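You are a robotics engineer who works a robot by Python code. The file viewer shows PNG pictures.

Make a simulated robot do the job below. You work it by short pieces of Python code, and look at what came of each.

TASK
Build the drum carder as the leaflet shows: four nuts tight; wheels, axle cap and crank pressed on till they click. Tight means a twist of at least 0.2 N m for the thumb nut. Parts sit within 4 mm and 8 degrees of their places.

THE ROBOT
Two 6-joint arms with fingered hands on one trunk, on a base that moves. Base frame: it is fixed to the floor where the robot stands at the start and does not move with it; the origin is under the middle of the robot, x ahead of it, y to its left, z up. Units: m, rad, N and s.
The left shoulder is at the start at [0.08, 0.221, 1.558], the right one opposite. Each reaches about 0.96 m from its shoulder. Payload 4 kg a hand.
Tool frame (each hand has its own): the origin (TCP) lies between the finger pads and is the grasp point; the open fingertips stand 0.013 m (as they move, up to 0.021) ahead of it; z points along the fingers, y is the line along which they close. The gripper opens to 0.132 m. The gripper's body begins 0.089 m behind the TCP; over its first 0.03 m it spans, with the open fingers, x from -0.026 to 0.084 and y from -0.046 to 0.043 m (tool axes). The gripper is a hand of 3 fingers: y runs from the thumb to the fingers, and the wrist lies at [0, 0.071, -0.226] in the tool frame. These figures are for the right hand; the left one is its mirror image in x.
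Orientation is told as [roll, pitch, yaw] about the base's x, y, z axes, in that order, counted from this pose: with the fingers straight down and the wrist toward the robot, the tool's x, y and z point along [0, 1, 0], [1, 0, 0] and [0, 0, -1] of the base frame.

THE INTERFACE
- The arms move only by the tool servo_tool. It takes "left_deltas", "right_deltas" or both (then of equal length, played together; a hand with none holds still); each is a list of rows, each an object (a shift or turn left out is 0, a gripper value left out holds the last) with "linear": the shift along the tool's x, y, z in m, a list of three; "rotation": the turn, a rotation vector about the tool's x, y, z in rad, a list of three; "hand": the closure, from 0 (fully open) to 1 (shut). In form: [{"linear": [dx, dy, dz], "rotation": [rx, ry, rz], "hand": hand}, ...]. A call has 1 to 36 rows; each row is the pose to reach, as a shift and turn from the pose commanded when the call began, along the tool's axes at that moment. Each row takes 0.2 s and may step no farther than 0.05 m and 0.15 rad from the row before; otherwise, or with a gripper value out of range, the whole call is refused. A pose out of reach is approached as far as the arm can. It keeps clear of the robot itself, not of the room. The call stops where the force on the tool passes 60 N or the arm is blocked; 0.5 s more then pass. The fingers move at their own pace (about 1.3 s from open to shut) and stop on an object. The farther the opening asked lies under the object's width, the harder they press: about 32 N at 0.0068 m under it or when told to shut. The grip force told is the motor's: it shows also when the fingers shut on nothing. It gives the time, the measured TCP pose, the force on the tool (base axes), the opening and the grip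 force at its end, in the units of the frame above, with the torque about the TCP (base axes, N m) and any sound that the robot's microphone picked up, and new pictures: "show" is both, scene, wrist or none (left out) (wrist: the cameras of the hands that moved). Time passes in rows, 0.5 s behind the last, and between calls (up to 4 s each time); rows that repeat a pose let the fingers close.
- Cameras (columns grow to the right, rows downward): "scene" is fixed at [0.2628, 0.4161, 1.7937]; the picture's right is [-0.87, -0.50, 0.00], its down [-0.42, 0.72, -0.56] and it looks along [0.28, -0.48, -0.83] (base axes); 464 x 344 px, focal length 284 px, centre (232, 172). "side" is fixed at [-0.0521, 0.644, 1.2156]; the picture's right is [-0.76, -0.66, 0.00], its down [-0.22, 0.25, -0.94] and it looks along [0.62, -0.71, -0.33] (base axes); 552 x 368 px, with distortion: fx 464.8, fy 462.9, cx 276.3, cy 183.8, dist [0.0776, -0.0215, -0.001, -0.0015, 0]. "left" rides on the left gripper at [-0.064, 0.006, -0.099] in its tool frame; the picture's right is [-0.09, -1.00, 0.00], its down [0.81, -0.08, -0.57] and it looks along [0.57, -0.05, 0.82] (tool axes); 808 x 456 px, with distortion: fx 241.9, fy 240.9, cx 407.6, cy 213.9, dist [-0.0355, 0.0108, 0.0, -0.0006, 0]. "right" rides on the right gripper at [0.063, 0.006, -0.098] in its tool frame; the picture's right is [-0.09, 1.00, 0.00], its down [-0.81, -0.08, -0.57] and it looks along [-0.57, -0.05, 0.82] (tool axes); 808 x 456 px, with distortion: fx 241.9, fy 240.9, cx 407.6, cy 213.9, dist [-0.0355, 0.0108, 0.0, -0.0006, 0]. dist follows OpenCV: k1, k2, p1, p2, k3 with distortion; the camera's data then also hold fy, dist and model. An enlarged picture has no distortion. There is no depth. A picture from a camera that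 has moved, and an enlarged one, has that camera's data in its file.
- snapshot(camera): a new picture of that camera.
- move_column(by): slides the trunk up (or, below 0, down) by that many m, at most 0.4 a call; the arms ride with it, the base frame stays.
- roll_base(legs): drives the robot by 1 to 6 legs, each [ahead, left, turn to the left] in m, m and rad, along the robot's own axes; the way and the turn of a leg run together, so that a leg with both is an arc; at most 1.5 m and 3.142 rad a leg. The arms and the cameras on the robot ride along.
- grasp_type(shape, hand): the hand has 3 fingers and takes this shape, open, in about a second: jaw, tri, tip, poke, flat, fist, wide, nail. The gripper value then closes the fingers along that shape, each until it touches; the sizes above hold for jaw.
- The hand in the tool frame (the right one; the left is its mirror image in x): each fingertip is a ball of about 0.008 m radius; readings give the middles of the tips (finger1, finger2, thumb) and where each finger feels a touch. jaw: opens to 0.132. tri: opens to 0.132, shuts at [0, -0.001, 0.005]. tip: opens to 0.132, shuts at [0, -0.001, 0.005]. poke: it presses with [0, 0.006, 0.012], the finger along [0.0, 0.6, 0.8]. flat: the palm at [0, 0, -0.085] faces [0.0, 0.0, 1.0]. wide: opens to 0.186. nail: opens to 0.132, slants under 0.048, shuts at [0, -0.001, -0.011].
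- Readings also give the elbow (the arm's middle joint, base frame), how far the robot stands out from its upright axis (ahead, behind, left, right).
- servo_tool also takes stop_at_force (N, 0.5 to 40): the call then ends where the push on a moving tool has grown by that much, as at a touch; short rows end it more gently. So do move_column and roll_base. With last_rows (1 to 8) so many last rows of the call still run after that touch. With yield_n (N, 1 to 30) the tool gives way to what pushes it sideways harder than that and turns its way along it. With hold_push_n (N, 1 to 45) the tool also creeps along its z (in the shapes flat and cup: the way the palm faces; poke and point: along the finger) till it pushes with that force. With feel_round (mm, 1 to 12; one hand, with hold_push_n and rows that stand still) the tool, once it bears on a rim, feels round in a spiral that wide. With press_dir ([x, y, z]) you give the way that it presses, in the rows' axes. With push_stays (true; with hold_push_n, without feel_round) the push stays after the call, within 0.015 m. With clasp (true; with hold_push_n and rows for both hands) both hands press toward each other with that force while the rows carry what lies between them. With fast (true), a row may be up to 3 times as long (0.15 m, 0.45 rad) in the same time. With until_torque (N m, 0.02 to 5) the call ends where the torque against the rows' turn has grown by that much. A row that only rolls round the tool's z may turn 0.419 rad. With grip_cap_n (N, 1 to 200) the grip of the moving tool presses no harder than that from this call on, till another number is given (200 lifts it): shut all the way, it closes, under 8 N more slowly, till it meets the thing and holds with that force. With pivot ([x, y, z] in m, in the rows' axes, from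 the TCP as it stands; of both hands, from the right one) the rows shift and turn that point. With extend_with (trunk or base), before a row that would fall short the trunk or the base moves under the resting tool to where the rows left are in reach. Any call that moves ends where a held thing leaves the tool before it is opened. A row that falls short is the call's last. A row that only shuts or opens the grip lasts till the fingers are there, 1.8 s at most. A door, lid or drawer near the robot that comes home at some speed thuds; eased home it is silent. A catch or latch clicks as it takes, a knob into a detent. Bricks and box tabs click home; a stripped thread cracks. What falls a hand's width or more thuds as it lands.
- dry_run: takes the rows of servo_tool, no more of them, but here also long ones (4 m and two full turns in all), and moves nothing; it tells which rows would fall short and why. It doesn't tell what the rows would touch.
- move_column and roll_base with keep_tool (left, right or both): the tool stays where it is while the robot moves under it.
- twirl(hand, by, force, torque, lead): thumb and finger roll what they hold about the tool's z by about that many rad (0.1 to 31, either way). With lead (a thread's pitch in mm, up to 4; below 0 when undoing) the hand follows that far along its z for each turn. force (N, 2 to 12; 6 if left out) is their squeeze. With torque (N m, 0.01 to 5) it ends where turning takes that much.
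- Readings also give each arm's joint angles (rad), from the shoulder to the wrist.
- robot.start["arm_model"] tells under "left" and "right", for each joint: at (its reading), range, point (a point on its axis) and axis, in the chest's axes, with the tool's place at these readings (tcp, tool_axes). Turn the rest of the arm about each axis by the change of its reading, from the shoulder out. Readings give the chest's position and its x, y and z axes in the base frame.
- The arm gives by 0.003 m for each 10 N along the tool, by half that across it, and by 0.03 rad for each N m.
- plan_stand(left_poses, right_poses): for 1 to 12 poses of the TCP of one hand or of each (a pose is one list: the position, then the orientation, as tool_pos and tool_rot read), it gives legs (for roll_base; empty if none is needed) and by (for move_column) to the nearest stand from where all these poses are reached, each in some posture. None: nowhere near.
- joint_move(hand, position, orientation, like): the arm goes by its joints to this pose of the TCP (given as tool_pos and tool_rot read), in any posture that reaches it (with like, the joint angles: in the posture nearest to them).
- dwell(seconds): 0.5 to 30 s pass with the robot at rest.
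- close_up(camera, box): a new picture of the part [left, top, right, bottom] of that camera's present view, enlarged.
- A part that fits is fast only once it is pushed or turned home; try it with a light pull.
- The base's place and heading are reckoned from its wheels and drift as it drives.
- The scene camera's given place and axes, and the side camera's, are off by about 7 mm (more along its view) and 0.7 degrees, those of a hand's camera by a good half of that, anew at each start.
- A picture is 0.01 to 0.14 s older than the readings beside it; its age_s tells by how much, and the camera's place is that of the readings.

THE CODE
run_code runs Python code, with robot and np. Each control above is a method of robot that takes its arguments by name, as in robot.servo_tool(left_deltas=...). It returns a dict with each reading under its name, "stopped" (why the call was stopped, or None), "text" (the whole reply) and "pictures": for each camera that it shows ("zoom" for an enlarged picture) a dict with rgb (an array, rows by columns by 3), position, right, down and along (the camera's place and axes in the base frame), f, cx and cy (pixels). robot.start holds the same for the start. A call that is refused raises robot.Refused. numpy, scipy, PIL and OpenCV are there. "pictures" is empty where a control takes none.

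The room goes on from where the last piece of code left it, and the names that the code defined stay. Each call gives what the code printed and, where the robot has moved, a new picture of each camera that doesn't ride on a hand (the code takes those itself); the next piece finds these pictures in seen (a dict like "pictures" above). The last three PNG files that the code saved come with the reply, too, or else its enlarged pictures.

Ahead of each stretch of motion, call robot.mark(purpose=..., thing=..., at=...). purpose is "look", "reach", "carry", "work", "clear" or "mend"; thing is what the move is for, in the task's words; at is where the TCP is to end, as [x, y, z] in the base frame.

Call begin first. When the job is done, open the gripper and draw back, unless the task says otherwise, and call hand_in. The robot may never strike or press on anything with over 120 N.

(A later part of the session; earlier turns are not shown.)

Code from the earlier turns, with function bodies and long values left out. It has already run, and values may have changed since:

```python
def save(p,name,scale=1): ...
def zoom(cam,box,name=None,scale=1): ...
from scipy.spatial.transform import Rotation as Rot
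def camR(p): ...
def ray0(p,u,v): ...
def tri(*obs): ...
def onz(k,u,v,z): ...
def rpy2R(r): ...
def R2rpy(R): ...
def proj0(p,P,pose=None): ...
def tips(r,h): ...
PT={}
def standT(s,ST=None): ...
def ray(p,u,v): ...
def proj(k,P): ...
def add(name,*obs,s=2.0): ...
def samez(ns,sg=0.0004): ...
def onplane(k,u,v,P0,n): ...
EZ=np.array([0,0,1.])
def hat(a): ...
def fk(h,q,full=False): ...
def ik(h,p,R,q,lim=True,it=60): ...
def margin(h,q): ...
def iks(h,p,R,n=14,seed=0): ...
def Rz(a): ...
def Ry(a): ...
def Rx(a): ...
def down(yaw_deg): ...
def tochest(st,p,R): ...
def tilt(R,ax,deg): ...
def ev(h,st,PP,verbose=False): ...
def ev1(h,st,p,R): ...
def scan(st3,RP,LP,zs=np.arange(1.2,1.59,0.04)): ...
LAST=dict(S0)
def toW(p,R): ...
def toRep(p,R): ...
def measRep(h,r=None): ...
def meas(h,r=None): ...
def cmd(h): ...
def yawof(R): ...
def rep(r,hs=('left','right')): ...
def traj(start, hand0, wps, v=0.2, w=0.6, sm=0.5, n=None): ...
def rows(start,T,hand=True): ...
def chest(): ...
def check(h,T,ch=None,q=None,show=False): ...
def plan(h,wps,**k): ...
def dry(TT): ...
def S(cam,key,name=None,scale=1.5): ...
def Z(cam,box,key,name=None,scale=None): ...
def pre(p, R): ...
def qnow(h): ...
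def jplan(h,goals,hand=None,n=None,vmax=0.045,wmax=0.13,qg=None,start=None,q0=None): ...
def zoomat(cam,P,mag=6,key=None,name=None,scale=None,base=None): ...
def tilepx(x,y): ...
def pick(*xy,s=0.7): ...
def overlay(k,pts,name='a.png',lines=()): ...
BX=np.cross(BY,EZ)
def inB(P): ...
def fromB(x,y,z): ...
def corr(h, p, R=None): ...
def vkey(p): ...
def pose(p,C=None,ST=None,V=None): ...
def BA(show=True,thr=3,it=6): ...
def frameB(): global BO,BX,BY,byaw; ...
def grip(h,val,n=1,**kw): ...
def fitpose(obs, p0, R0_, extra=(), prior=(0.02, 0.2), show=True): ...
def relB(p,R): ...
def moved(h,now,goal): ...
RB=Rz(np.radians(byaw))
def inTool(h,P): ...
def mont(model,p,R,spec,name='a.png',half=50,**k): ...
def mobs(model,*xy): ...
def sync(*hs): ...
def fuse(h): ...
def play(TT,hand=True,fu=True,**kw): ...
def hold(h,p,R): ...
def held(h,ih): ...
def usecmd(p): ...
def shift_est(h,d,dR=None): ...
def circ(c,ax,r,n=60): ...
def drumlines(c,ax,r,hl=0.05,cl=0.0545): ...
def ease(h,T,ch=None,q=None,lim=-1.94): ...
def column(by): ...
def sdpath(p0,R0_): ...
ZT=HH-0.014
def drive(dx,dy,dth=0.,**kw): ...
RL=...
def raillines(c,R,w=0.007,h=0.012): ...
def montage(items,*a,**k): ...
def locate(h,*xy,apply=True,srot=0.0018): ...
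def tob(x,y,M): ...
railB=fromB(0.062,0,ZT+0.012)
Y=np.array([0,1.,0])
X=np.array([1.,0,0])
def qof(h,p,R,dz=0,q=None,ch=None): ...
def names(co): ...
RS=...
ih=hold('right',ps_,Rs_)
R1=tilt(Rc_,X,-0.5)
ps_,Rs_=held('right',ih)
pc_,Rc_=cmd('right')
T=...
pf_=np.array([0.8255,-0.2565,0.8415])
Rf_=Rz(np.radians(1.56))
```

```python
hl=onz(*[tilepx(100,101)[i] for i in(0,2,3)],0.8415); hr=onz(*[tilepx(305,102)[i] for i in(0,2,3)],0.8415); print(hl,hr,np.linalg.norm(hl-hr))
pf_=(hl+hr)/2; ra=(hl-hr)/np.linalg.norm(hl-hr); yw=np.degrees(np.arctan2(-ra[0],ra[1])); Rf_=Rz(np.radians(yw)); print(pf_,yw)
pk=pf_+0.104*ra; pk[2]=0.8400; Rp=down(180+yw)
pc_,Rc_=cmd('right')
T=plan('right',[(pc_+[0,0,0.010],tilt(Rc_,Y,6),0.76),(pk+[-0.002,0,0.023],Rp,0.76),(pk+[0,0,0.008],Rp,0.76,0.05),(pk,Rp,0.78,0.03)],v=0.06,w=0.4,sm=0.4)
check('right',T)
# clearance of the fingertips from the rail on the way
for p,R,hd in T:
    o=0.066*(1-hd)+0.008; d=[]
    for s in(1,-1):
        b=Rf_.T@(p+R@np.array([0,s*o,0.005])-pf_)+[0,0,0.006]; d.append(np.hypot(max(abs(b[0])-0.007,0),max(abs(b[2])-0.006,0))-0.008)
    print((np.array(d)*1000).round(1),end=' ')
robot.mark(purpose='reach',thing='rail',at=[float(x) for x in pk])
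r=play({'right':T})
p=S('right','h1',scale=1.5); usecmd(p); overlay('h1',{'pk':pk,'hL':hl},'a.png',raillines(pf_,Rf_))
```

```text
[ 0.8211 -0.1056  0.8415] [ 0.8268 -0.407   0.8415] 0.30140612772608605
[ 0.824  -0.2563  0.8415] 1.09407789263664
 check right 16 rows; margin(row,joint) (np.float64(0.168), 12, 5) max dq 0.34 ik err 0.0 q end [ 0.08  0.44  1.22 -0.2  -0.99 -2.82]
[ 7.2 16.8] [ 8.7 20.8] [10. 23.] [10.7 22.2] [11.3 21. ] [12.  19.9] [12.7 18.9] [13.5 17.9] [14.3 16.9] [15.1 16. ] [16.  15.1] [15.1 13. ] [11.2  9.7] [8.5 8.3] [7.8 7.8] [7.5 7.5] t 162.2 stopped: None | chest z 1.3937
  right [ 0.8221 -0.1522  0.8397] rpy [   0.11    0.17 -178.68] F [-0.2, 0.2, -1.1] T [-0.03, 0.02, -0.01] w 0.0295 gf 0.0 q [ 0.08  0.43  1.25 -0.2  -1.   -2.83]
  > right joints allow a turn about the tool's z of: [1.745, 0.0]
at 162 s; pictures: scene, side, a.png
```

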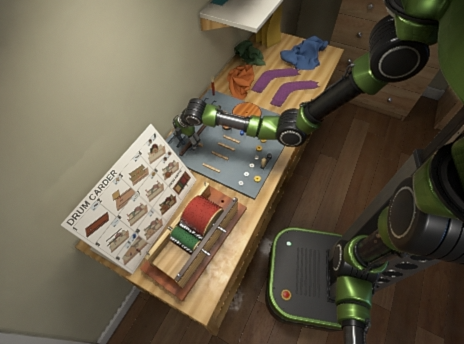

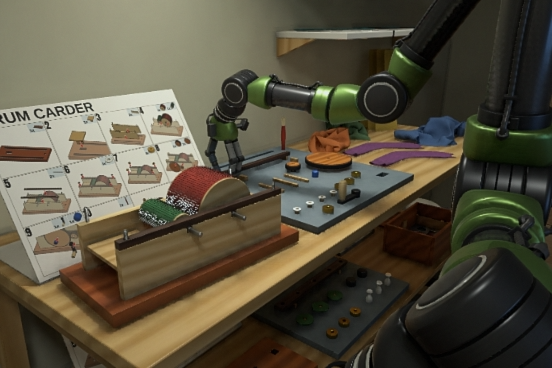

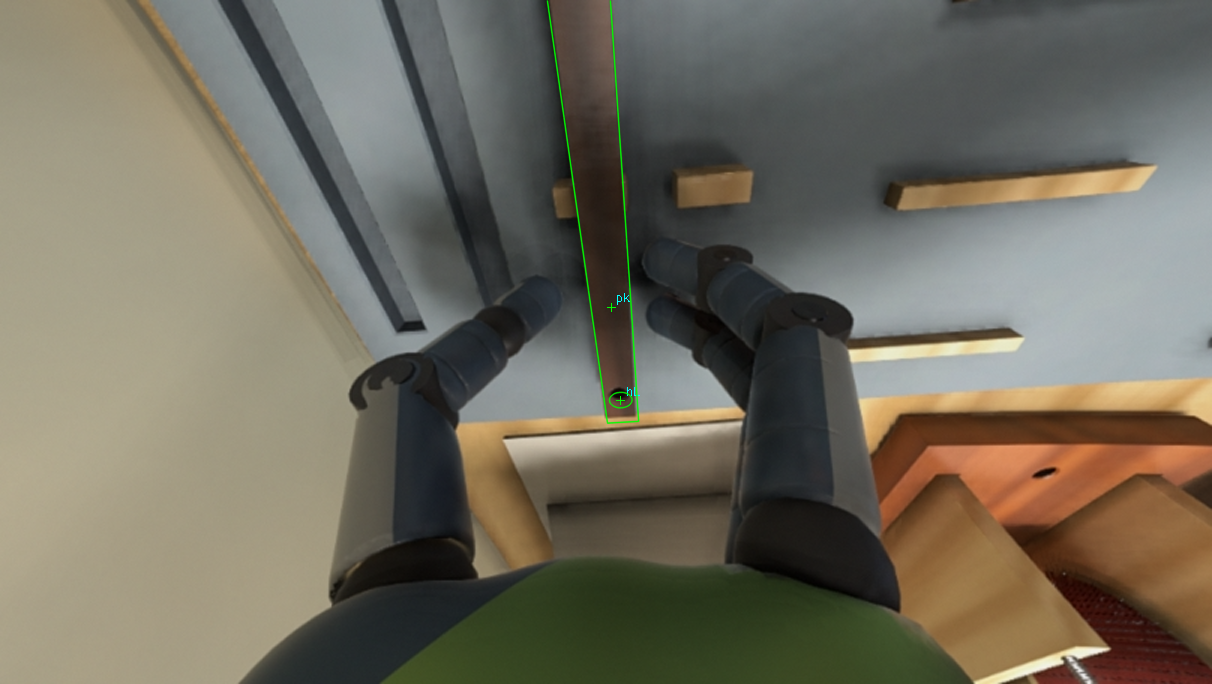

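```python
pc_,Rc_=cmd('right')
r=play({'right':[(pc_,Rc_,0.86),(pc_,Rc_,1.0),(pc_,Rc_,1.0),(pc_,Rc_,1.0)]})
ih=hold('right',pf_,Rf_)
pg,Rg=moved('right',(pf_,Rf_),(railB,RB)); Rg=tilt(Rg,BX,-0.7); print(pg)
robot.mark(purpose='carry',thing='rail',at=[float(x) for x in pg])
off=0.004*BX
T=plan('right',[(pc_+[0,0,0.03],None,None,0.08),(np.array([0.69,-0.12,0.99]),None),(np.array([0.645,0.05,1.0]),Rg),(np.array([pg[0],pg[1]-0.02,0.995])+off,Rg),(pg+[0,0,0.062]+off,Rg,None,0.1),(pg+[0,0,0.035]+off,Rg,None,0.05)],v=0.2,sm=0.5)
check('right',T)
r=play({'right':T})
pr_,Rr_=held('right',ih); print(relB(pr_,Rr_))
RL2=dict(RL); RL2.update(sL=Rr_.T@(fromB(0.062,0.1505,ZT+0.0265)-pr_),sR=Rr_.T@(fromB(0.062,-0.1505,ZT+0.0265)-pr_))
mont(RL2,pr_,Rr_,[('side','hL hR Ln Lnb Lf Rn sL sR'),('scene','hL hR Ln Lf Rn Rf sL sR')],half=50)
```

```text
t 163.8 stopped: None | chest z 1.3937
  right [ 0.8221 -0.1523  0.8393] rpy [   0.11    0.17 -178.79] F [0.5, 0.0, -0.1] T [0.03, 0.02, -0.02] w 0.0132 gf 32.6 q [ 0.08  0.43  1.24 -0.2  -1.   -2.83]
  > left_mean force: [-0.26, -0.15, 0.0]
  > right_mean force: [-0.14, 0.21, 0.25]
  > right_touch: [[0.0123, 0.0076, 0.0042], [-0.0115, 0.0072, 0.0041], [0.0005, -0.0058, 0.0023]]
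  > right joints allow a turn about the tool's z of: [1.745, 0.0]
[0.6345 0.2678 0.9149]
 check right 23 rows; margin(row,joint) (np.float64(0.16), 2, 5) max dq 0.17 ik err 0.0 q end [-0.68  0.93  0.67 -0.64 -1.31 -1.97]
t 169.5 stopped: None | chest z 1.394
  right [0.6383 0.2679 0.949 ] rpy [  0.69   0.   176.73] F [0.4, 0.7, -0.8] T [0.04, -0.02, -0.03] w 0.0132 gf 31.9 q [-0.69  0.92  0.7  -0.64 -1.33 -1.97]
  > right_touch: [[0.0118, 0.0069, 0.0036], [-0.0109, 0.008, 0.0041], [0.0001, -0.007, 0.0028]]
  > right joints allow a turn about the tool's z of: [0.175, -0.873]
(array([ 66. ,   0.1, 128.4]), array([-0.69,  0.01, -0.01]))
at 169 s; pictures: scene, side, a.png
```

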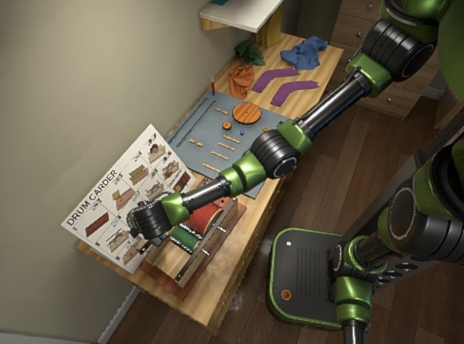

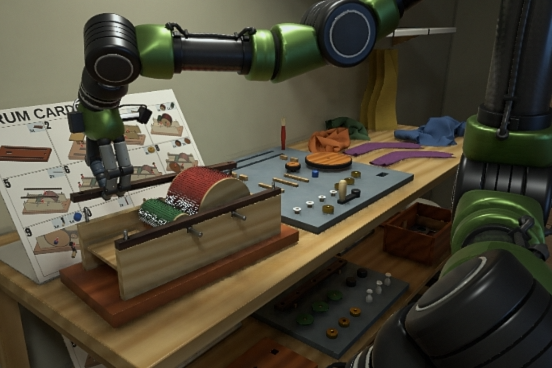

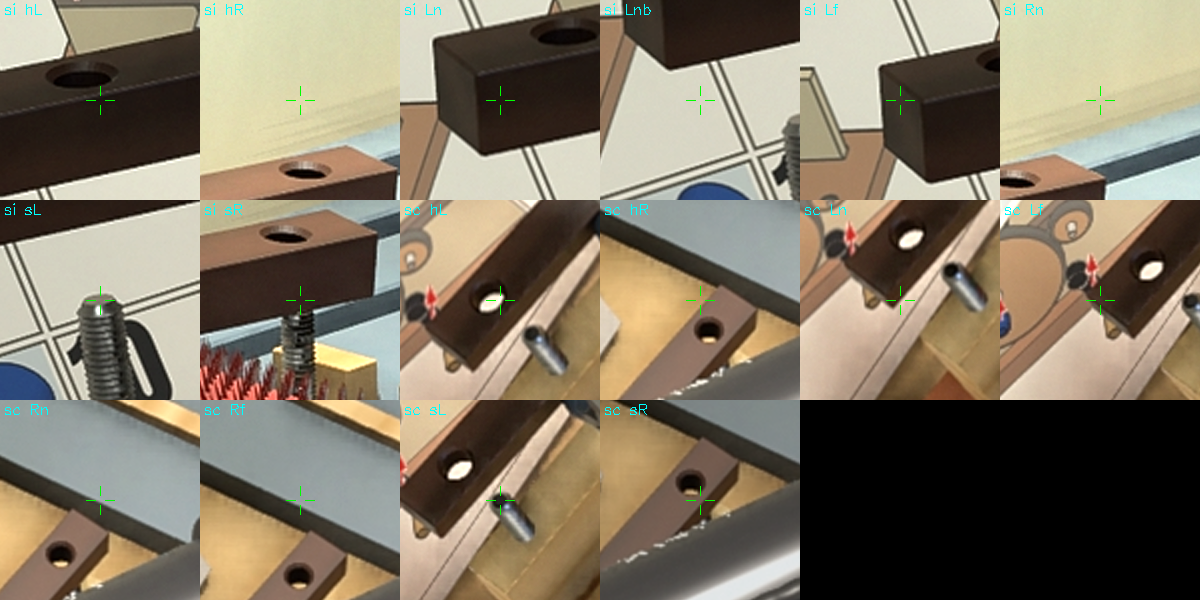

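```python
ob=mobs(RL2,(82,74),(305,170),(477,77),(669,69),(880,66),(1104,181),(488,298),(709,330),(107,538),(313,530))
pr_,Rr_=fitpose(ob,pr_,Rr_); print(relB(pr_,Rr_))
for n in('hL','hR'): print(n,(inB(pr_+Rr_@(np.array(RL[n])+[0,0,-0.012]))*1000).round(1))
k1=tilepx(98,297); k2=tilepx(499,499); print('stud L',inB(tri((k1[0],k1[2],k1[3]),(k2[0],k2[2],k2[3])))*1000)
```

```text
res px [-0.7  0.7  0.3  1.   0.5 -1.2  0.   1.9 -0.6 -1.4  0.9 -0.5  0.2  0.4 -0.2  0.3  0.9 -2.  -1.8  0.4] extra []
(array([ 64.8,   1.9, 124.4]), array([ 2.18, -6.45, -0.94]))
hL [ 68.3 152.7 118.4]
hR [  64.  -148.   106.7]
Traceback (most recent call last):
  File "code124", line 4, in <module>
    k1=tilepx(98,297); k2=tilepx(499,499); print('stud L',inB(tri((k1[0],k1[2],k1[3]),(k2[0],k2[2],k2[3])))*1000)
                                                          ~~~^^^^^^^^^^^^^^^^^^^^^^^^^^^^^^^^^^^^^^^^^^^^^^
  File "code29", line 9, in inB
    def inB(P): d=np.asarray(P)-BO; return np.array([d@BX,d@BY,d[2]])
                  ~~~~~~~~~~^^^
ValueError: setting an array element with a sequence. The requested array has an inhomogeneous shape after 1 dimensions. The detected shape was (2,) + inhomogeneous part.
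at 169 s; pictures: none, as the robot has not moved
```

```python
ih=hold('right',pr_,Rr_)
Rgoal=RB@Rot.from_rotvec([0,np.radians(-1),0]).as_matrix()
pg,Rg=moved('right',(pr_,Rr_),(railB+[0,0,0.030],Rgoal))
T=plan('right',[(pg,Rg,None)],v=0.02,w=0.12,sm=0.3); check('right',T)
r=play({'right':T},fu=False)
pr_,Rr_=held('right',ih); print(relB(pr_,Rr_))
RL2=dict(RL); RL2.update(sL=Rr_.T@(fromB(0.062,0.1505,ZT+0.0265)-pr_),sR=Rr_.T@(fromB(0.062,-0.1505,ZT+0.0265)-pr_))
mont(RL2,pr_,Rr_,[('side','hL hR Ln Lnb Lf Rn sL sR'),('scene','hL hR sL sR')],half=40)
```

```text
check right 6 rows; margin(row,joint) (np.float64(0.445), 5, 2) max dq 0.05 ik err 0.0 q end [-0.66  1.03  0.48 -0.57 -1.28 -1.99]
t 171.2 stopped: None | chest z 1.394
  right [0.6351 0.2664 0.9441] rpy [  3.15  -5.33 177.7 ] F [0.3, -0.6, 0.1] T [0.03, -0.05, 0.03] w 0.0132 gf 31.6 q [-0.67  1.01  0.52 -0.57 -1.3  -2.  ]
  > right_touch: [[0.0128, 0.0074, 0.0042], [-0.0101, 0.0067, 0.0041], [-0.0005, -0.0073, 0.004]]
  > right joints allow a turn about the tool's z of: [0.0, -0.873]
(array([ 62. ,  -0. , 122.3]), array([-0., -1., -0.]))
at 171 s; pictures: scene, side, a.png
```

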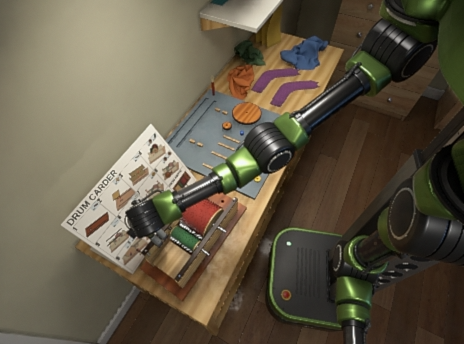

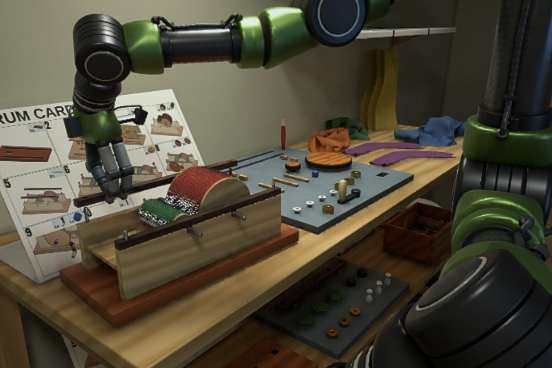

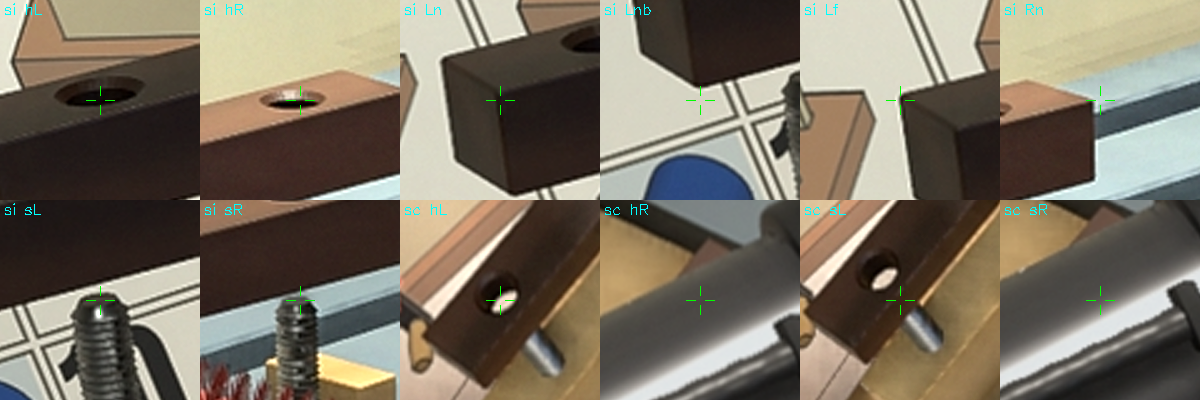

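```python
pc_,Rc_=cmd('right')
r=play({'right':plan('right',[(pc_+[-0.0004,0,-0.002],Rc_,None,0.012),(pc_+[-0.0004,0,-0.016],Rc_,None,0.015)],sm=0.3)},fu=False,stop_at_force=4)
pr_,Rr_=held('right',ih); print(relB(pr_,Rr_))
mont(RL,pr_,Rr_,[('side','hL hR Lnb Rnb'),('scene','hL')],half=60)
```

```text
t 172.9 stopped: None | chest z 1.3941
  right [0.6335 0.2665 0.9282] rpy [  3.04  -5.33 177.7 ] F [-0.8, 2.0, 0.6] T [0.04, -0.01, 0.02] w 0.0131 gf 32.1 q [-0.67  1.04  0.43 -0.58 -1.24 -1.96]
  > right_touch: [[0.0117, 0.0065, 0.0041], [-0.0106, 0.0054, 0.0042], [-0.0002, -0.0069, 0.0024]]
  > right joints allow a turn about the tool's z of: [0.0, -0.873]
(array([ 61.6,  -0. , 106.3]), array([-0., -1., -0.]))
at 173 s; pictures: scene, side, a.png
```

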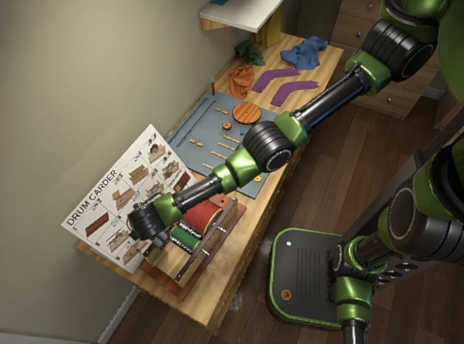

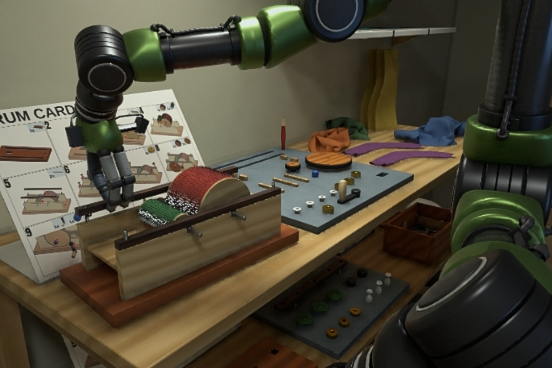

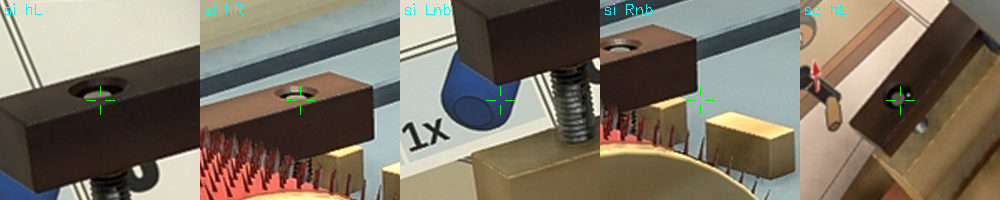

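```python
pc_,Rc_=cmd('right')
T=plan('right',[(pc_+[0,0.0004,-0.0168],Rc_,None,0.022)],sm=0.3); check('right',T)
r=play({'right':T},fu=False,stop_at_force=4)
mont(RL,railB,RB,[('side','hL hR Lnb Rnb'),('scene','hL hR')],half=60)
```

```text
check right 6 rows; margin(row,joint) (np.float64(-0.188), 4, 2) max dq 0.37 ik err 0.005 q end [-0.66  1.24 -0.06 -0.64 -1.01 -1.79]
t 174.8 stopped: stopped in row 6 (right hand): the force on the tool changed by as much as was asked; the commanded pose now lies on the row's line, as far along as the tool got | chest z 1.3922
  right [0.6325 0.266  0.9142] rpy [  3.04  -5.33 177.7 ] F [-1.4, 0.4, 1.6] T [0.01, -0.01, -0.01] w 0.0131 gf 32.5 q [-0.67  1.12  0.21 -0.61 -1.13 -1.88]
  > right_touch: [[0.0127, 0.0055, 0.0032], [-0.0109, 0.0062, 0.0039], [-0.0004, -0.0077, 0.0032]]
  > right joints allow a turn about the tool's z of: [0.0, -0.873]
  > stopped in row 6 (right hand): the force on the tool changed by as much as was asked; the commanded pose now lies on the row's line, as far along as the tool got
  (on line) [0.6334 0.2662 0.9142]
at 175 s; pictures: scene, side, a.png
```

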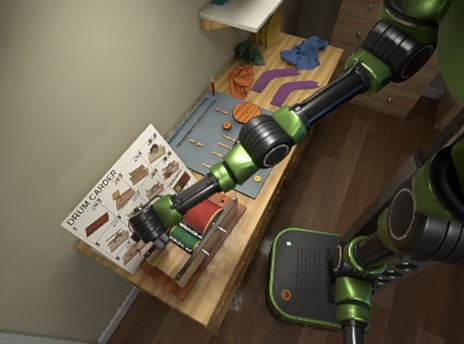

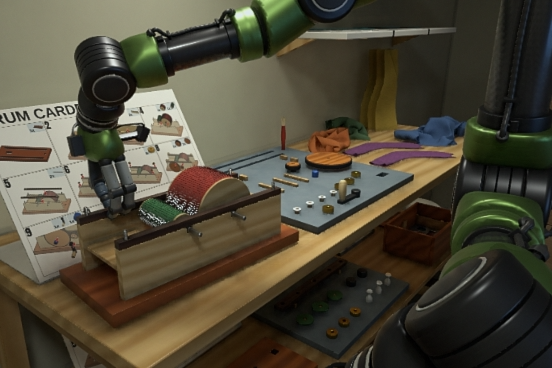

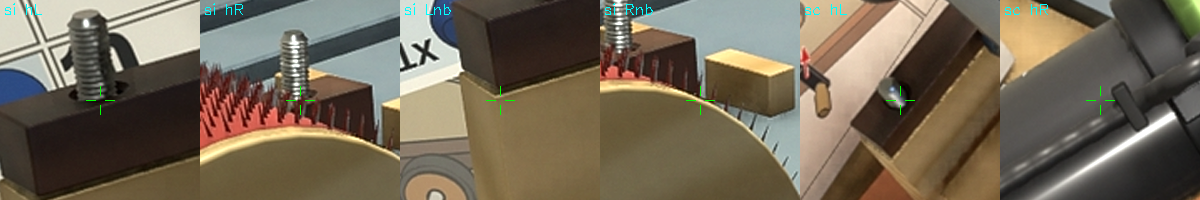

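```python
print({k:PT[k].round(4) for k in PT})
montage([(c,n,PT[n]) for c in('side','scene') for n in('w1','w2','w3','w4','nut1','nut2','nut3','nut4')],half=50,T=300,cols=4)
```

```text
{'L1': array([0.6743, 0.2074, 0.938 ]), 'L2': array([0.6741, 0.2311, 0.9376]), 'Lt': array([0.5249, 0.2194, 0.938 ]), 'R1': array([ 0.3755, -0.5744,  0.9358]), 'Rt': array([ 0.2274, -0.585 ,  0.9364]), 'b_fl': array([0.6674, 0.3571, 0.8242]), 'b_fr': array([ 0.6452, -0.0321,  0.8244]), 'b_nl': array([0.4882, 0.3672, 0.8243]), 'bigaxle': array([ 0.5818, -0.1453,  0.8831]), 'bigwheel': array([ 0.6949, -0.4459,  0.84  ]), 'cap': array([ 0.6592, -0.3339,  0.835 ]), 'crankhub': array([ 0.4948, -0.276 ,  0.8346]), 'crankknob': array([ 0.4961, -0.2198,  0.8723]), 'm1': array([0.5832, 0.2638, 0.8243]), 'm2': array([0.5609, 0.265 , 0.8243]), 'm3': array([0.5635, 0.3075, 0.8243]), 'm4': array([0.5856, 0.3061, 0.8243]), 'mat_front_right': array([ 0.4694, -0.5336,  0.818 ]), 'nut1': array([ 0.5755, -0.4055,  0.8311]), 'nut2': array([ 0.5571, -0.3447,  0.831 ]), 'nut4': array([ 0.4872, -0.1511,  0.8307]), 'railhole': array([ 0.7923, -0.4457,  0.8423]), 'sb1': array([0.6462, 0.3296, 0.8241]), 'sb2': array([0.6299, 0.3305, 0.8243]), 'sf1': array([0.5223, 0.3367, 0.8243]), 'sf2': array([0.5061, 0.3377, 0.8244]), 'smallaxle': array([ 0.5857, -0.2614,  0.8438]), 'studA1': array([ 0.8709, -0.1446,  0.9272]), 'studA1b': array([ 0.8697, -0.1433,  0.9026]), 'studA2b': array([ 0.8781, -0.4443,  0.9027]), 'studB1': array([ 0.9154, -0.1427,  0.9275]), 'studB1b': array([ 0.9149, -0.1418,  0.9026]), 'studB2b': array([ 0.9222, -0.4423,  0.9027]), 'tray_farleft': array([ 0.581 , -0.4296,  0.8641]), 'tray_nearleft': array([ 0.4819, -0.432 ,  0.8636]), 'tray_nearright': array([ 0.4842, -0.5192,  0.8639]), 'w1': array([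 0.5389, -0.2462,  0.8289]), 'w2': array([ 0.5375, -0.1981,  0.8288]), 'w3': array([ 0.5363, -0.15  ,  0.8287]), 'w4': array([ 0.5351, -0.102 ,  0.8286]), 'b_nr': array([ 0.4657, -0.0218,  0.8243]), 'hole': array([0.5572, 0.0028, 0.8243]), 'sbr1': array([ 0.6273, -0.0028,  0.8242]), 'sbr2': array([ 0.6109, -0.0018,  0.8242]), 'sfr1': array([0.5032, 0.0045, 0.8243]), 'sfr2': array([0.4868, 0.0054, 0.8243]), 'nut3': array([ 0.5527, -0.2938,  0.8309]), 'smallwheel': array([ 0.7354, -0.3319,  0.8398]), 'mat_front_left': array([ 0.4575, -0.0739,  0.8171]), 'railhole1': array([ 0.7817, -0.1422,  0.8468]), 'tray_farright': array([ 0.5826, -0.5157,  0.8648]), 'nA2a': array([ 0.8669, -0.3329,  0.9025]), 'nA2b': array([ 0.8674, -0.3465,  0.9025]), 'nA2a_f': array([ 0.8818, -0.3467,  0.9026]), 'nA2a_n': array([ 0.8684, -0.3468,  0.9027]), 'nA2b_f': array([ 0.8812, -0.3321,  0.9026]), 'nA2b_n': array([ 0.8676, -0.3323,  0.9027]), 'nB2a_f': array([ 0.9267, -0.3454,  0.9026]), 'nB2a_n': array([ 0.9131, -0.3457,  0.9027]), 'nB2b_f': array([ 0.9263, -0.331 ,  0.9026]), 'nB2b_n': array([ 0.9127, -0.3315,  0.9027])}
at 175 s; pictures: a.png
```

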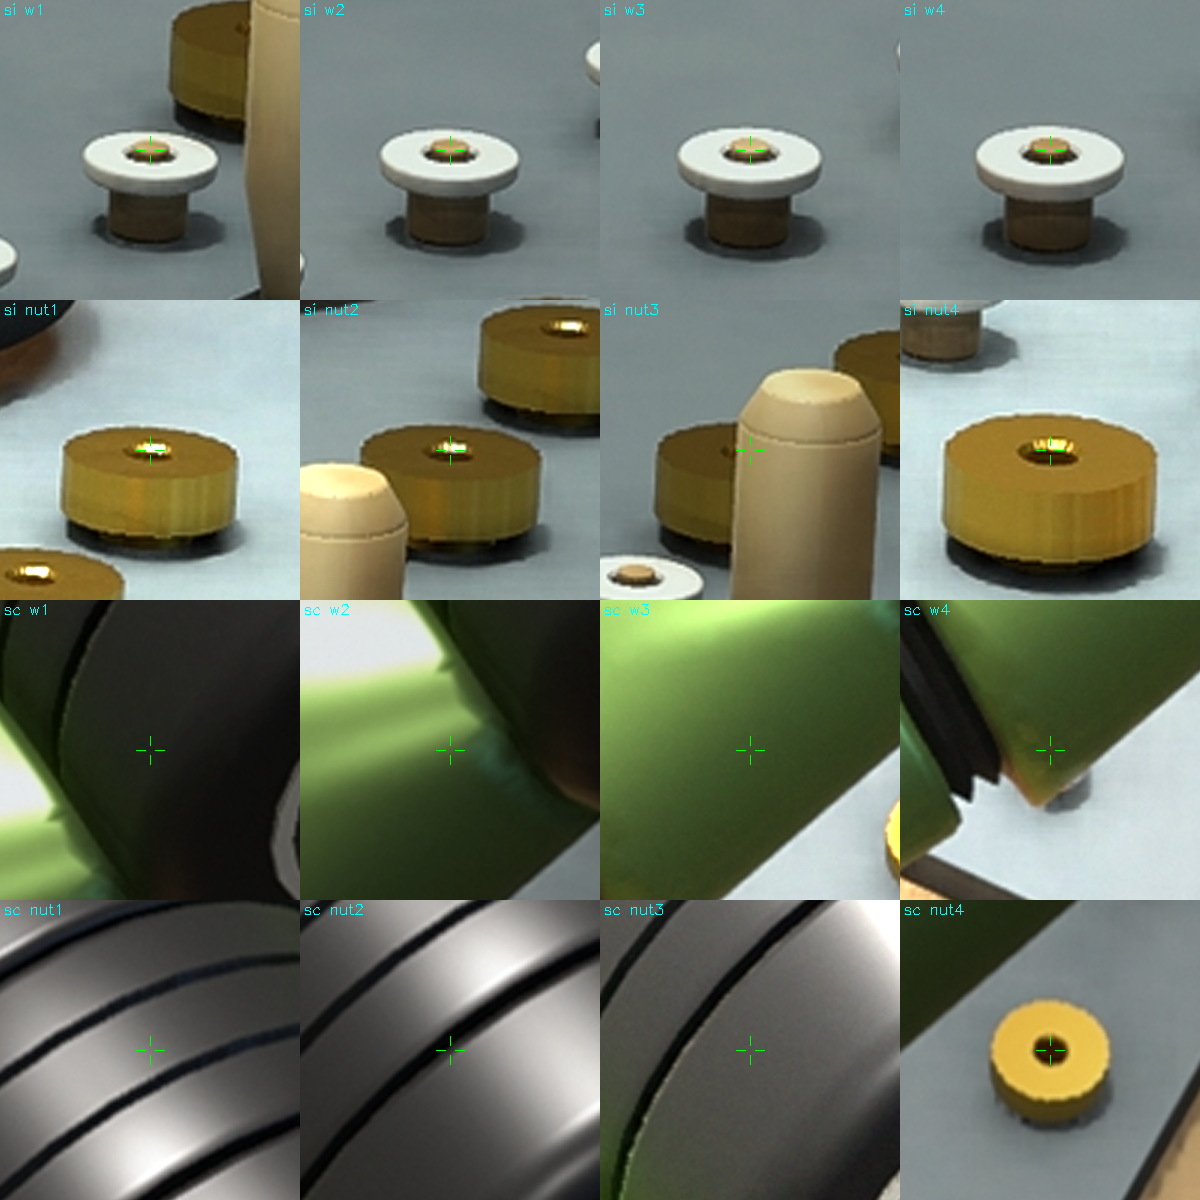

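```python
STD={n:fromB(sx*0.062,sy*0.1505,ZT+0.012) for n,sx,sy in(('FL',-1,1),('FR',-1,-1),('BL',1,1),('BR',1,-1))}
print(LAST['chest position'],LAST['right_elbow'] if 'right_elbow' in LAST else '')
st=(0.0816,-0.1201,np.degrees(0.3655))
def m1(h,p,R,z,st=st): return ev1(h,(st[0],st[1],np.radians(st[2]),z),p,R)
for z in(1.393,1.33,1.28):
    print('chest',z,' yaw:',' '.join('%4d'%y for y in range(60,241,15)))
    for n,p in [(k,PT[k]+[0,0,0.004]) for k in('w1','w2','w3','w4','nut1','nut2','nut3','nut4')]+[(k,v+[0,0,0.015]) for k,v in STD.items()]+[(k+'hi',v+[0,0,0.06]) for k,v in STD.items()]:
        print('  %-14s'%n,' '.join(('%4.2f'%m if m>0 else '  - ') for m in [m1('right',p,down(y),z)[0] for y in range(60,241,15)]))
```

```text
[0.0803, -0.12, 1.3922] [0.4185, 0.0015, 1.2636]
chest 1.393  yaw:   60   75   90  105  120  135  150  165  180  195  210  225  240
  w1               -    -  0.02 0.18 0.35 0.50 0.47 0.45 0.10   -  0.36 0.21 0.33
  w2               -    -    -  0.09 0.25 0.42 0.51 0.48 0.30   -  0.15 0.47 0.27
  w3               -    -    -  0.01 0.17 0.34 0.51 0.53 0.46 0.12   -  0.31 0.52
  w4               -    -    -    -  0.11 0.27 0.44 0.60 0.57 0.27   -  0.15 0.47
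  nut1           0.00 0.16 0.32 0.49 0.58 0.48 0.16   -  0.26 0.56 0.30 0.44 0.27
  nut2             -  0.05 0.21 0.38 0.53 0.50 0.37 0.03 0.06 0.40 0.23 0.53 0.36
  nut3             -    -  0.11 0.27 0.45 0.50 0.47 0.24   -  0.21 0.47 0.28 0.46
  nut4             -    -    -    -  0.11 0.28 0.45 0.44 0.41 0.24   -  0.24 0.42
  FL               -    -    -    -    -    -    -  0.48 0.61 0.72 0.60 0.30   - 
  FR               -    -    -    -    -    -  0.06 0.21 0.35 0.47 0.23   -  0.04
  BL               -    -    -    -    -    -    -    -    -    -  0.49 0.15   - 
  BR               -    -    -    -    -  0.10 0.25 0.38 0.50 0.29 0.02   -  0.24
  FLhi             -    -    -    -    -    -  0.35 0.41 0.51 0.62 0.55 0.27   - 
  FRhi             -    -    -    -    -    -    -  0.11 0.24 0.34 0.19   -  0.02
  BLhi             -    -    -    -    -    -    -    -    -  0.53 0.45 0.12   - 
  BRhi             -    -    -    -    -  0.02 0.16 0.28 0.39 0.25 0.01   -  0.21
chest 1.33  yaw:   60   75   90  105  120  135  150  165  180  195  210  225  240
  w1               -    -    -  0.04 0.20 0.35 0.31 0.28 0.07   -  0.28 0.30 0.32
  w2               -    -    -    -  0.11 0.27 0.35 0.32 0.24   -  0.12 0.31 0.25
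  w3               -    -    -    -  0.03 0.19 0.35 0.38 0.35 0.09   -  0.25 0.36
  w4               -    -    -    -    -  0.13 0.29 0.44 0.41 0.22   -  0.11 0.40
  nut1             -  0.02 0.18 0.34 0.43 0.40 0.12   -  0.21 0.41 0.29 0.29 0.13
  nut2             -    -  0.07 0.23 0.38 0.34 0.31 0.01 0.03 0.32 0.34 0.38 0.22
  nut3             -    -    -  0.13 0.29 0.34 0.31 0.19   -  0.16 0.31 0.27 0.31
  nut4             -    -    -    -    -  0.13 0.30 0.28 0.25 0.19   -  0.19 0.25
  FL               -    -    -    -    -    -  0.29 0.37 0.47 0.58 0.53 0.25   - 
  FR               -    -    -    -    -    -    -  0.07 0.19 0.29 0.18   -  0.01
  BL               -    -    -    -    -    -    -    -  0.32 0.60 0.43 0.11   - 
  BR               -    -    -    -    -    -  0.12 0.24 0.35 0.24 0.00   -  0.20
  FLhi             -    -    -    -    -  0.16 0.18 0.28 0.39 0.49 0.49 0.23   - 
  FRhi             -    -    -    -    -    -    -    -  0.08 0.17 0.14   -    - 
  BLhi             -    -    -    -    -    -    -    -  0.53 0.67 0.39 0.09   - 
  BRhi             -    -    -    -    -    -  0.04 0.15 0.24 0.20   -    -  0.16
chest 1.28  yaw:   60   75   90  105  120  135  150  165  180  195  210  225  240
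  w1               -    -    -    -  0.08 0.23 0.20 0.17 0.04   -  0.17 0.19 0.23
  w2               -    -    -    -    -  0.15 0.25 0.21 0.19   -  0.09 0.20 0.23
  w3               -    -    -    -    -  0.08 0.23 0.27 0.24 0.06   -  0.21 0.26
  w4               -    -    -    -    -  0.02 0.17 0.31 0.31 0.18   -  0.08 0.30
  nut1             -    -  0.07 0.21 0.33 0.29 0.09   -  0.17 0.30 0.31 0.17 0.02
  nut2             -    -    -  0.11 0.26 0.23 0.20   -  0.01 0.21 0.23 0.25 0.10
  nut3             -    -    -  0.02 0.17 0.23 0.20 0.15   -  0.13 0.20 0.23 0.18
  nut4             -    -    -    -    -  0.01 0.17 0.17 0.14 0.12   -  0.12 0.14
  FL               -    -    -    -    -  0.14 0.17 0.27 0.38 0.48 0.48 0.22   - 
  FR               -    -    -    -    -    -    -    -  0.07 0.15 0.13   -    - 
  BL               -    -    -    -    -    -    -    -  0.54 0.67 0.38 0.09   - 
  BR               -    -    -    -    -    -  0.03 0.14 0.23 0.20   -    -  0.16
  FLhi             -    -    -    -    -  0.03 0.10 0.20 0.31 0.40 0.44 0.20   - 
  FRhi             -    -    -    -    -    -    -    -    -  0.03 0.08   -    - 
  BLhi             -    -    -    -    -    -    -  0.30 0.56 0.62 0.35 0.07   - 
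  BRhi             -    -    -    -    -    -    -  0.05 0.13 0.16   -    -  0.13
at 175 s; pictures: none, as the robot has not moved
```

```python
WZ=0.8278
WS={k:np.array([PT[k][0],PT[k][1],WZ]) for k in('w1','w2','w3','w4')}
def wpose(k,yaw,dz=0.):
    R=down(yaw); R=R@Rot.from_rotvec([np.radians(-1.5),0,0]).as_matrix()   # thumb a little lower
    return WS[k]-R@np.array([0,-0.0025,0.0048])+[0,0,-0.0005+dz],R
p,R=wpose('w1',98); print(p,'thumb z',(p+R@[0,-0.02,0.0046])[2],'finger z',(p+R@[0,0.018,0.0055])[2])
pc_,Rc_=cmd('right')
T=traj((pc_,Rc_),0.78,[(pc_+[-0.003,0,0.04],None,None,0.1),(np.array([0.615,0.2,1.0]),down(178)),(np.array([0.59,0.03,1.0]),down(160)),(p+[0.012,0.01,0.085],down(105),0.82),(p+[0,0,0.045],R,0.82,0.12),(p+[0,0,0.018],R,0.82,0.08)],v=0.25,w=0.7)
T=ease('right',T); check('right',T)
```

```text
[ 0.5385 -0.2439  0.8322] thumb z 0.8270418348696074 finger z 0.8271368673128285
 check right 20 rows; margin(row,joint) (np.float64(0.056), 19, 4) max dq 0.32 ik err 0.0 q end [-0.03 -0.15  2.01 -0.7  -1.95 -1.56]
at 175 s; pictures: none, as the robot has not moved
```

```python
robot.mark(purpose='clear',thing='rail',at=[float(x) for x in pc_+[0,0,0.04]])
r=play({'right':plan('right',[(pc_+[0,0,0.001],None,0.78)],sm=0.2)})
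robot.mark(purpose='reach',thing='washer',at=[float(x) for x in p])
r=play({'right':T},grip_cap_n=6)
def wlook(k,name='a.png',mag=2.5):
    z=zoomat('right',WS[k],mag=mag,key='hw',scale=1.3); usecmd(z)
    overlay('hw',{k:WS[k]},name,[circ(WS[k],EZ,0.009)]); print('pred px',proj('hw',WS[k]))
wlook('w1'); print(LAST['right_fingertips'])
S('right','h1','b.png',1.2)
```

```text
t 177.0 stopped: None | chest z 1.3921
  right [0.6322 0.2658 0.9144] rpy [  3.09  -5.21 177.64] F [-0.9, -0.4, -0.4] T [0.01, -0.01, -0.03] w 0.0298 gf 0.1 q [-0.67  1.1   0.26 -0.6  -1.16 -1.9 ]
  > right joints allow a turn about the tool's z of: [0.0, -0.873]
t 181.9 stopped: None | chest z 1.392
  right [ 0.5387 -0.2471  0.8501] rpy [-0.11 -1.2  97.95] F [0.1, -0.2, -0.4] T [0.03, -0.03, -0.02] w 0.0242 gf 0.1 q [-0.04 -0.16  2.02 -0.71 -1.96 -1.56]
  > right joints allow a turn about the tool's z of: [0.0, -1.396]
pred px [509.4831 299.8084]
[[0.0121, 0.02, 0.006], [-0.012, 0.0199, 0.0046], [-0.0001, -0.0213, 0.0034]]
at 182 s; pictures: scene, side, a.png, b.png
```

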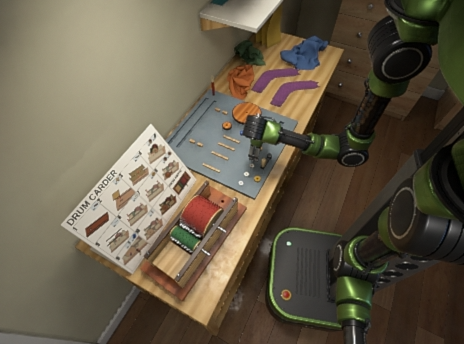

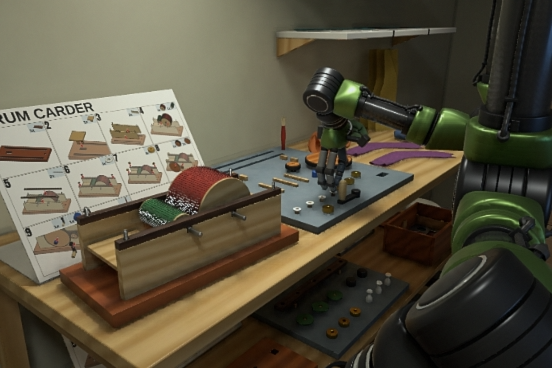

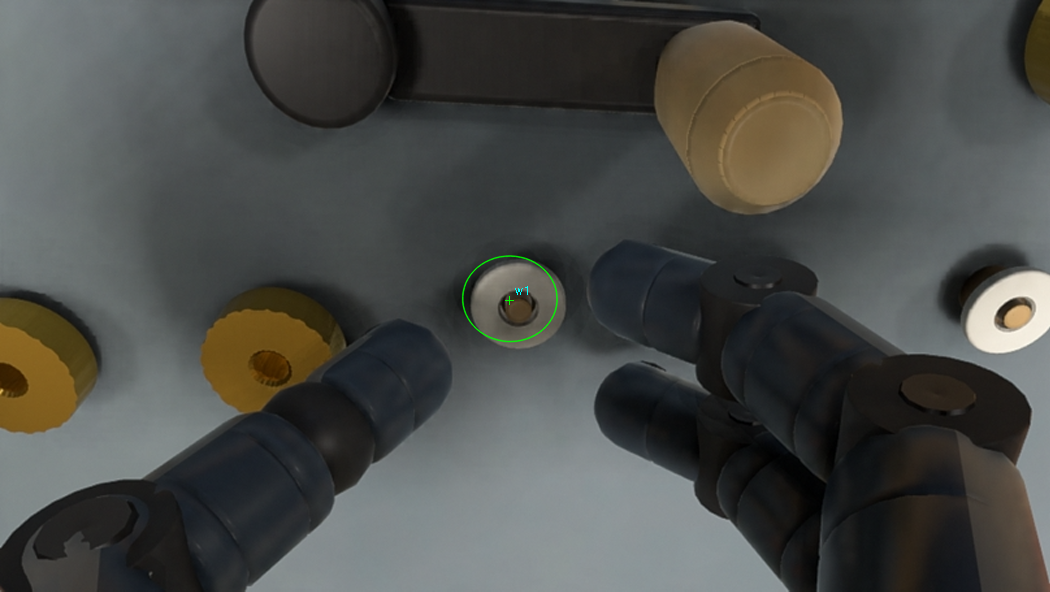

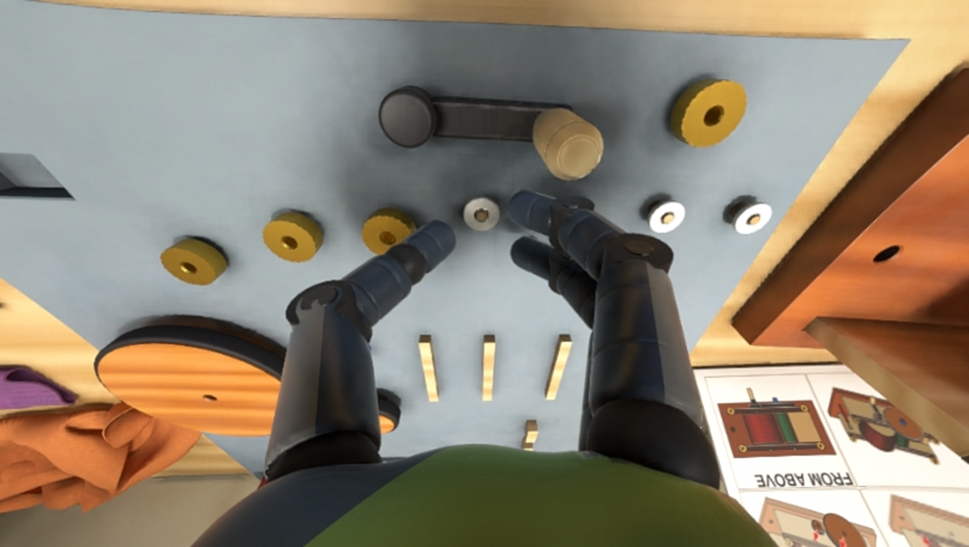

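```python
def fixat(h,key,u,v,P):
    a=onz(key,u,v,P[2]); d=P-a; d[2]=0; print('shift est mm',(d*1000).round(1)); shift_est(h,d)
fixat('right','hw',518,306,WS['w1'])
p,R=wpose('w1',98)
r=play({'right':plan('right',[(p+[0,0,0.008],R,None,0.025),(p+[0,0,-0.0005],R,None,0.015)],sm=0.2)},stop_at_force=2,fu=False)
wlook('w1',mag=3.5)
```

```text
shift est mm [-1.2 -1.7  0. ]
t 183.9 stopped: stopped in row 6 (right hand): the force on the tool changed by as much as was asked; the commanded pose now lies on the row's line, as far along as the tool got | chest z 1.392
  right [ 0.5393 -0.2425  0.8328] rpy [-0.11 -1.2  97.95] F [-0.8, 0.4, 2.1] T [-0.01, 0.03, 0.02] w 0.0247 gf 0.0 q [-0.04 -0.16  1.97 -0.7  -1.92 -1.52]
  > right_touch: [-, -, [0.0017, -0.0214, 0.0144]]
  > right joints allow a turn about the tool's z of: [0.0, -1.396]
  > stopped in row 6 (right hand): the force on the tool changed by as much as was asked; the commanded pose now lies on the row's line, as far along as the tool got
  (on line) [ 0.5385 -0.2439  0.8328]
pred px [537.3497 304.6127]
at 184 s; pictures: scene, side, a.png
```

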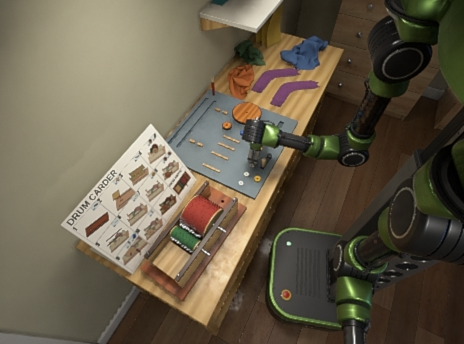

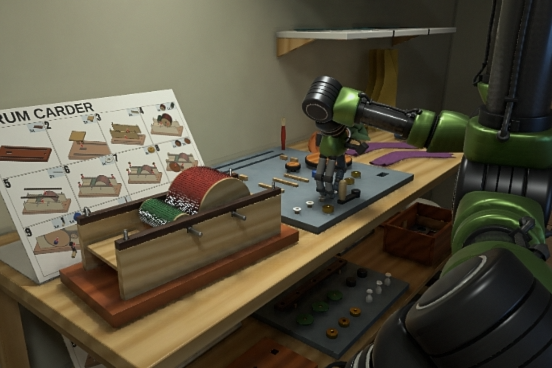

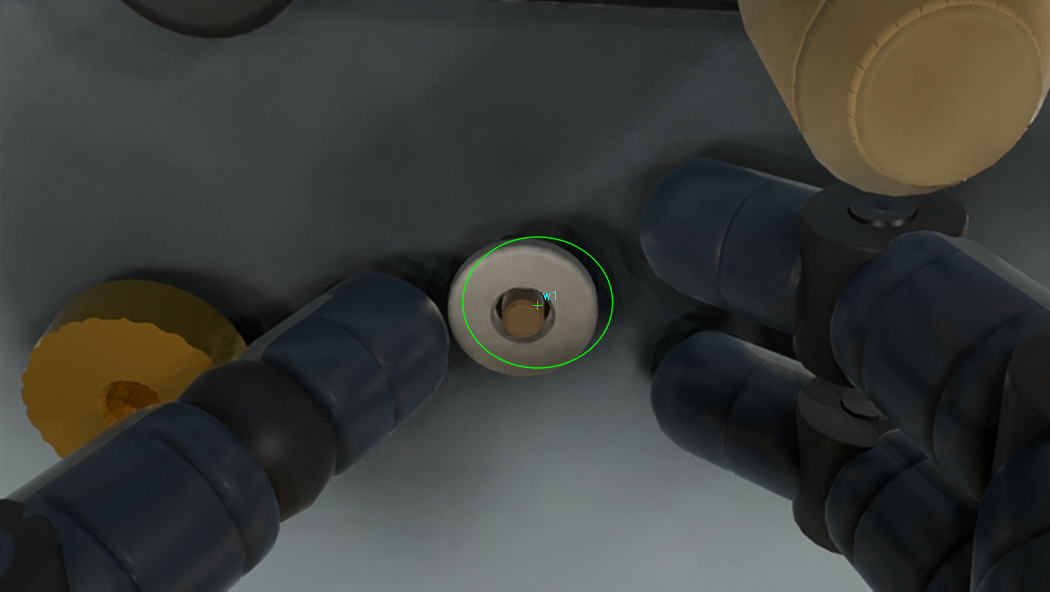

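```python
pc_,Rc_=cmd('right'); p1=pc_+Rc_@np.array([-0.0004,-0.0015,0])+[0,0,0.0002]
r=play({'right':[(p1,Rc_,0.82),(p1,Rc_,1.0),(p1,Rc_,1.0)]},fu=False,grip_cap_n=6)
print(LAST['right_fingertips'])
robot.mark(purpose='carry',thing='washer',at=[float(x) for x in STD['BR']+[0,0,0.014]])
r=play({'right':plan('right',[(p1+[0,0,0.012],Rc_,None)],v=0.03,sm=0.3)},fu=False)
print(LAST['right_fingertips'])
pc_,Rc_=cmd('right'); wi=np.array([0,-0.003,0.004])
z=zoomat('right',pc_+Rc_@wi,mag=4,key='hw',scale=1.3); usecmd(z); overlay('hw',{'w':pc_+Rc_@wi},'a.png',[circ(pc_+Rc_@wi,EZ,0.009)]); print(proj('hw',pc_+Rc_@wi))
zoomat('side',pc_,name='b.png',scale=1.5)
```

```text
t 185.6 stopped: None | chest z 1.392
  right [ 0.5404 -0.245   0.8331] rpy [-0.23 -1.2  97.95] F [1.0, -1.5, 0.2] T [-0.01, 0.02, 0.02] w 0.0096 gf 4.1 q [-0.04 -0.16  1.97 -0.7  -1.92 -1.52]
  > left_mean force: [-0.08, 0.0, -0.11]
  > right_mean force: [0.31, -0.74, 1.19]
  > right_touch: [[0.0091, 0.0078, 0.0055], -, [0.0024, -0.0089, 0.0046]]
  > right joints allow a turn about the tool's z of: [0.0, -1.396]
[[0.0118, 0.0131, 0.005], [-0.0122, 0.0058, 0.0037], [-0.0001, -0.015, 0.0041]]
t 186.8 stopped: None | chest z 1.392
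  right [ 0.5393 -0.2442  0.8463] rpy [-0.11 -1.2  97.95] F [-0.1, 1.3, 0.2] T [-0.01, -0.04, -0.03] w 0.0088 gf 2.6 q [-0.04 -0.15  2.   -0.71 -1.95 -1.54]
  > right_touch: [[0.0086, 0.0074, 0.0052], -, [0.0035, -0.0082, 0.0037]]
  > right joints allow a turn about the tool's z of: [0.0, -1.396]
[[0.0126, 0.0129, 0.0056], [-0.0123, 0.004, 0.0039], [-0.0001, -0.015, 0.0041]]
[538.0997 305.4993]
at 187 s; pictures: scene, side, a.png, b.png
```

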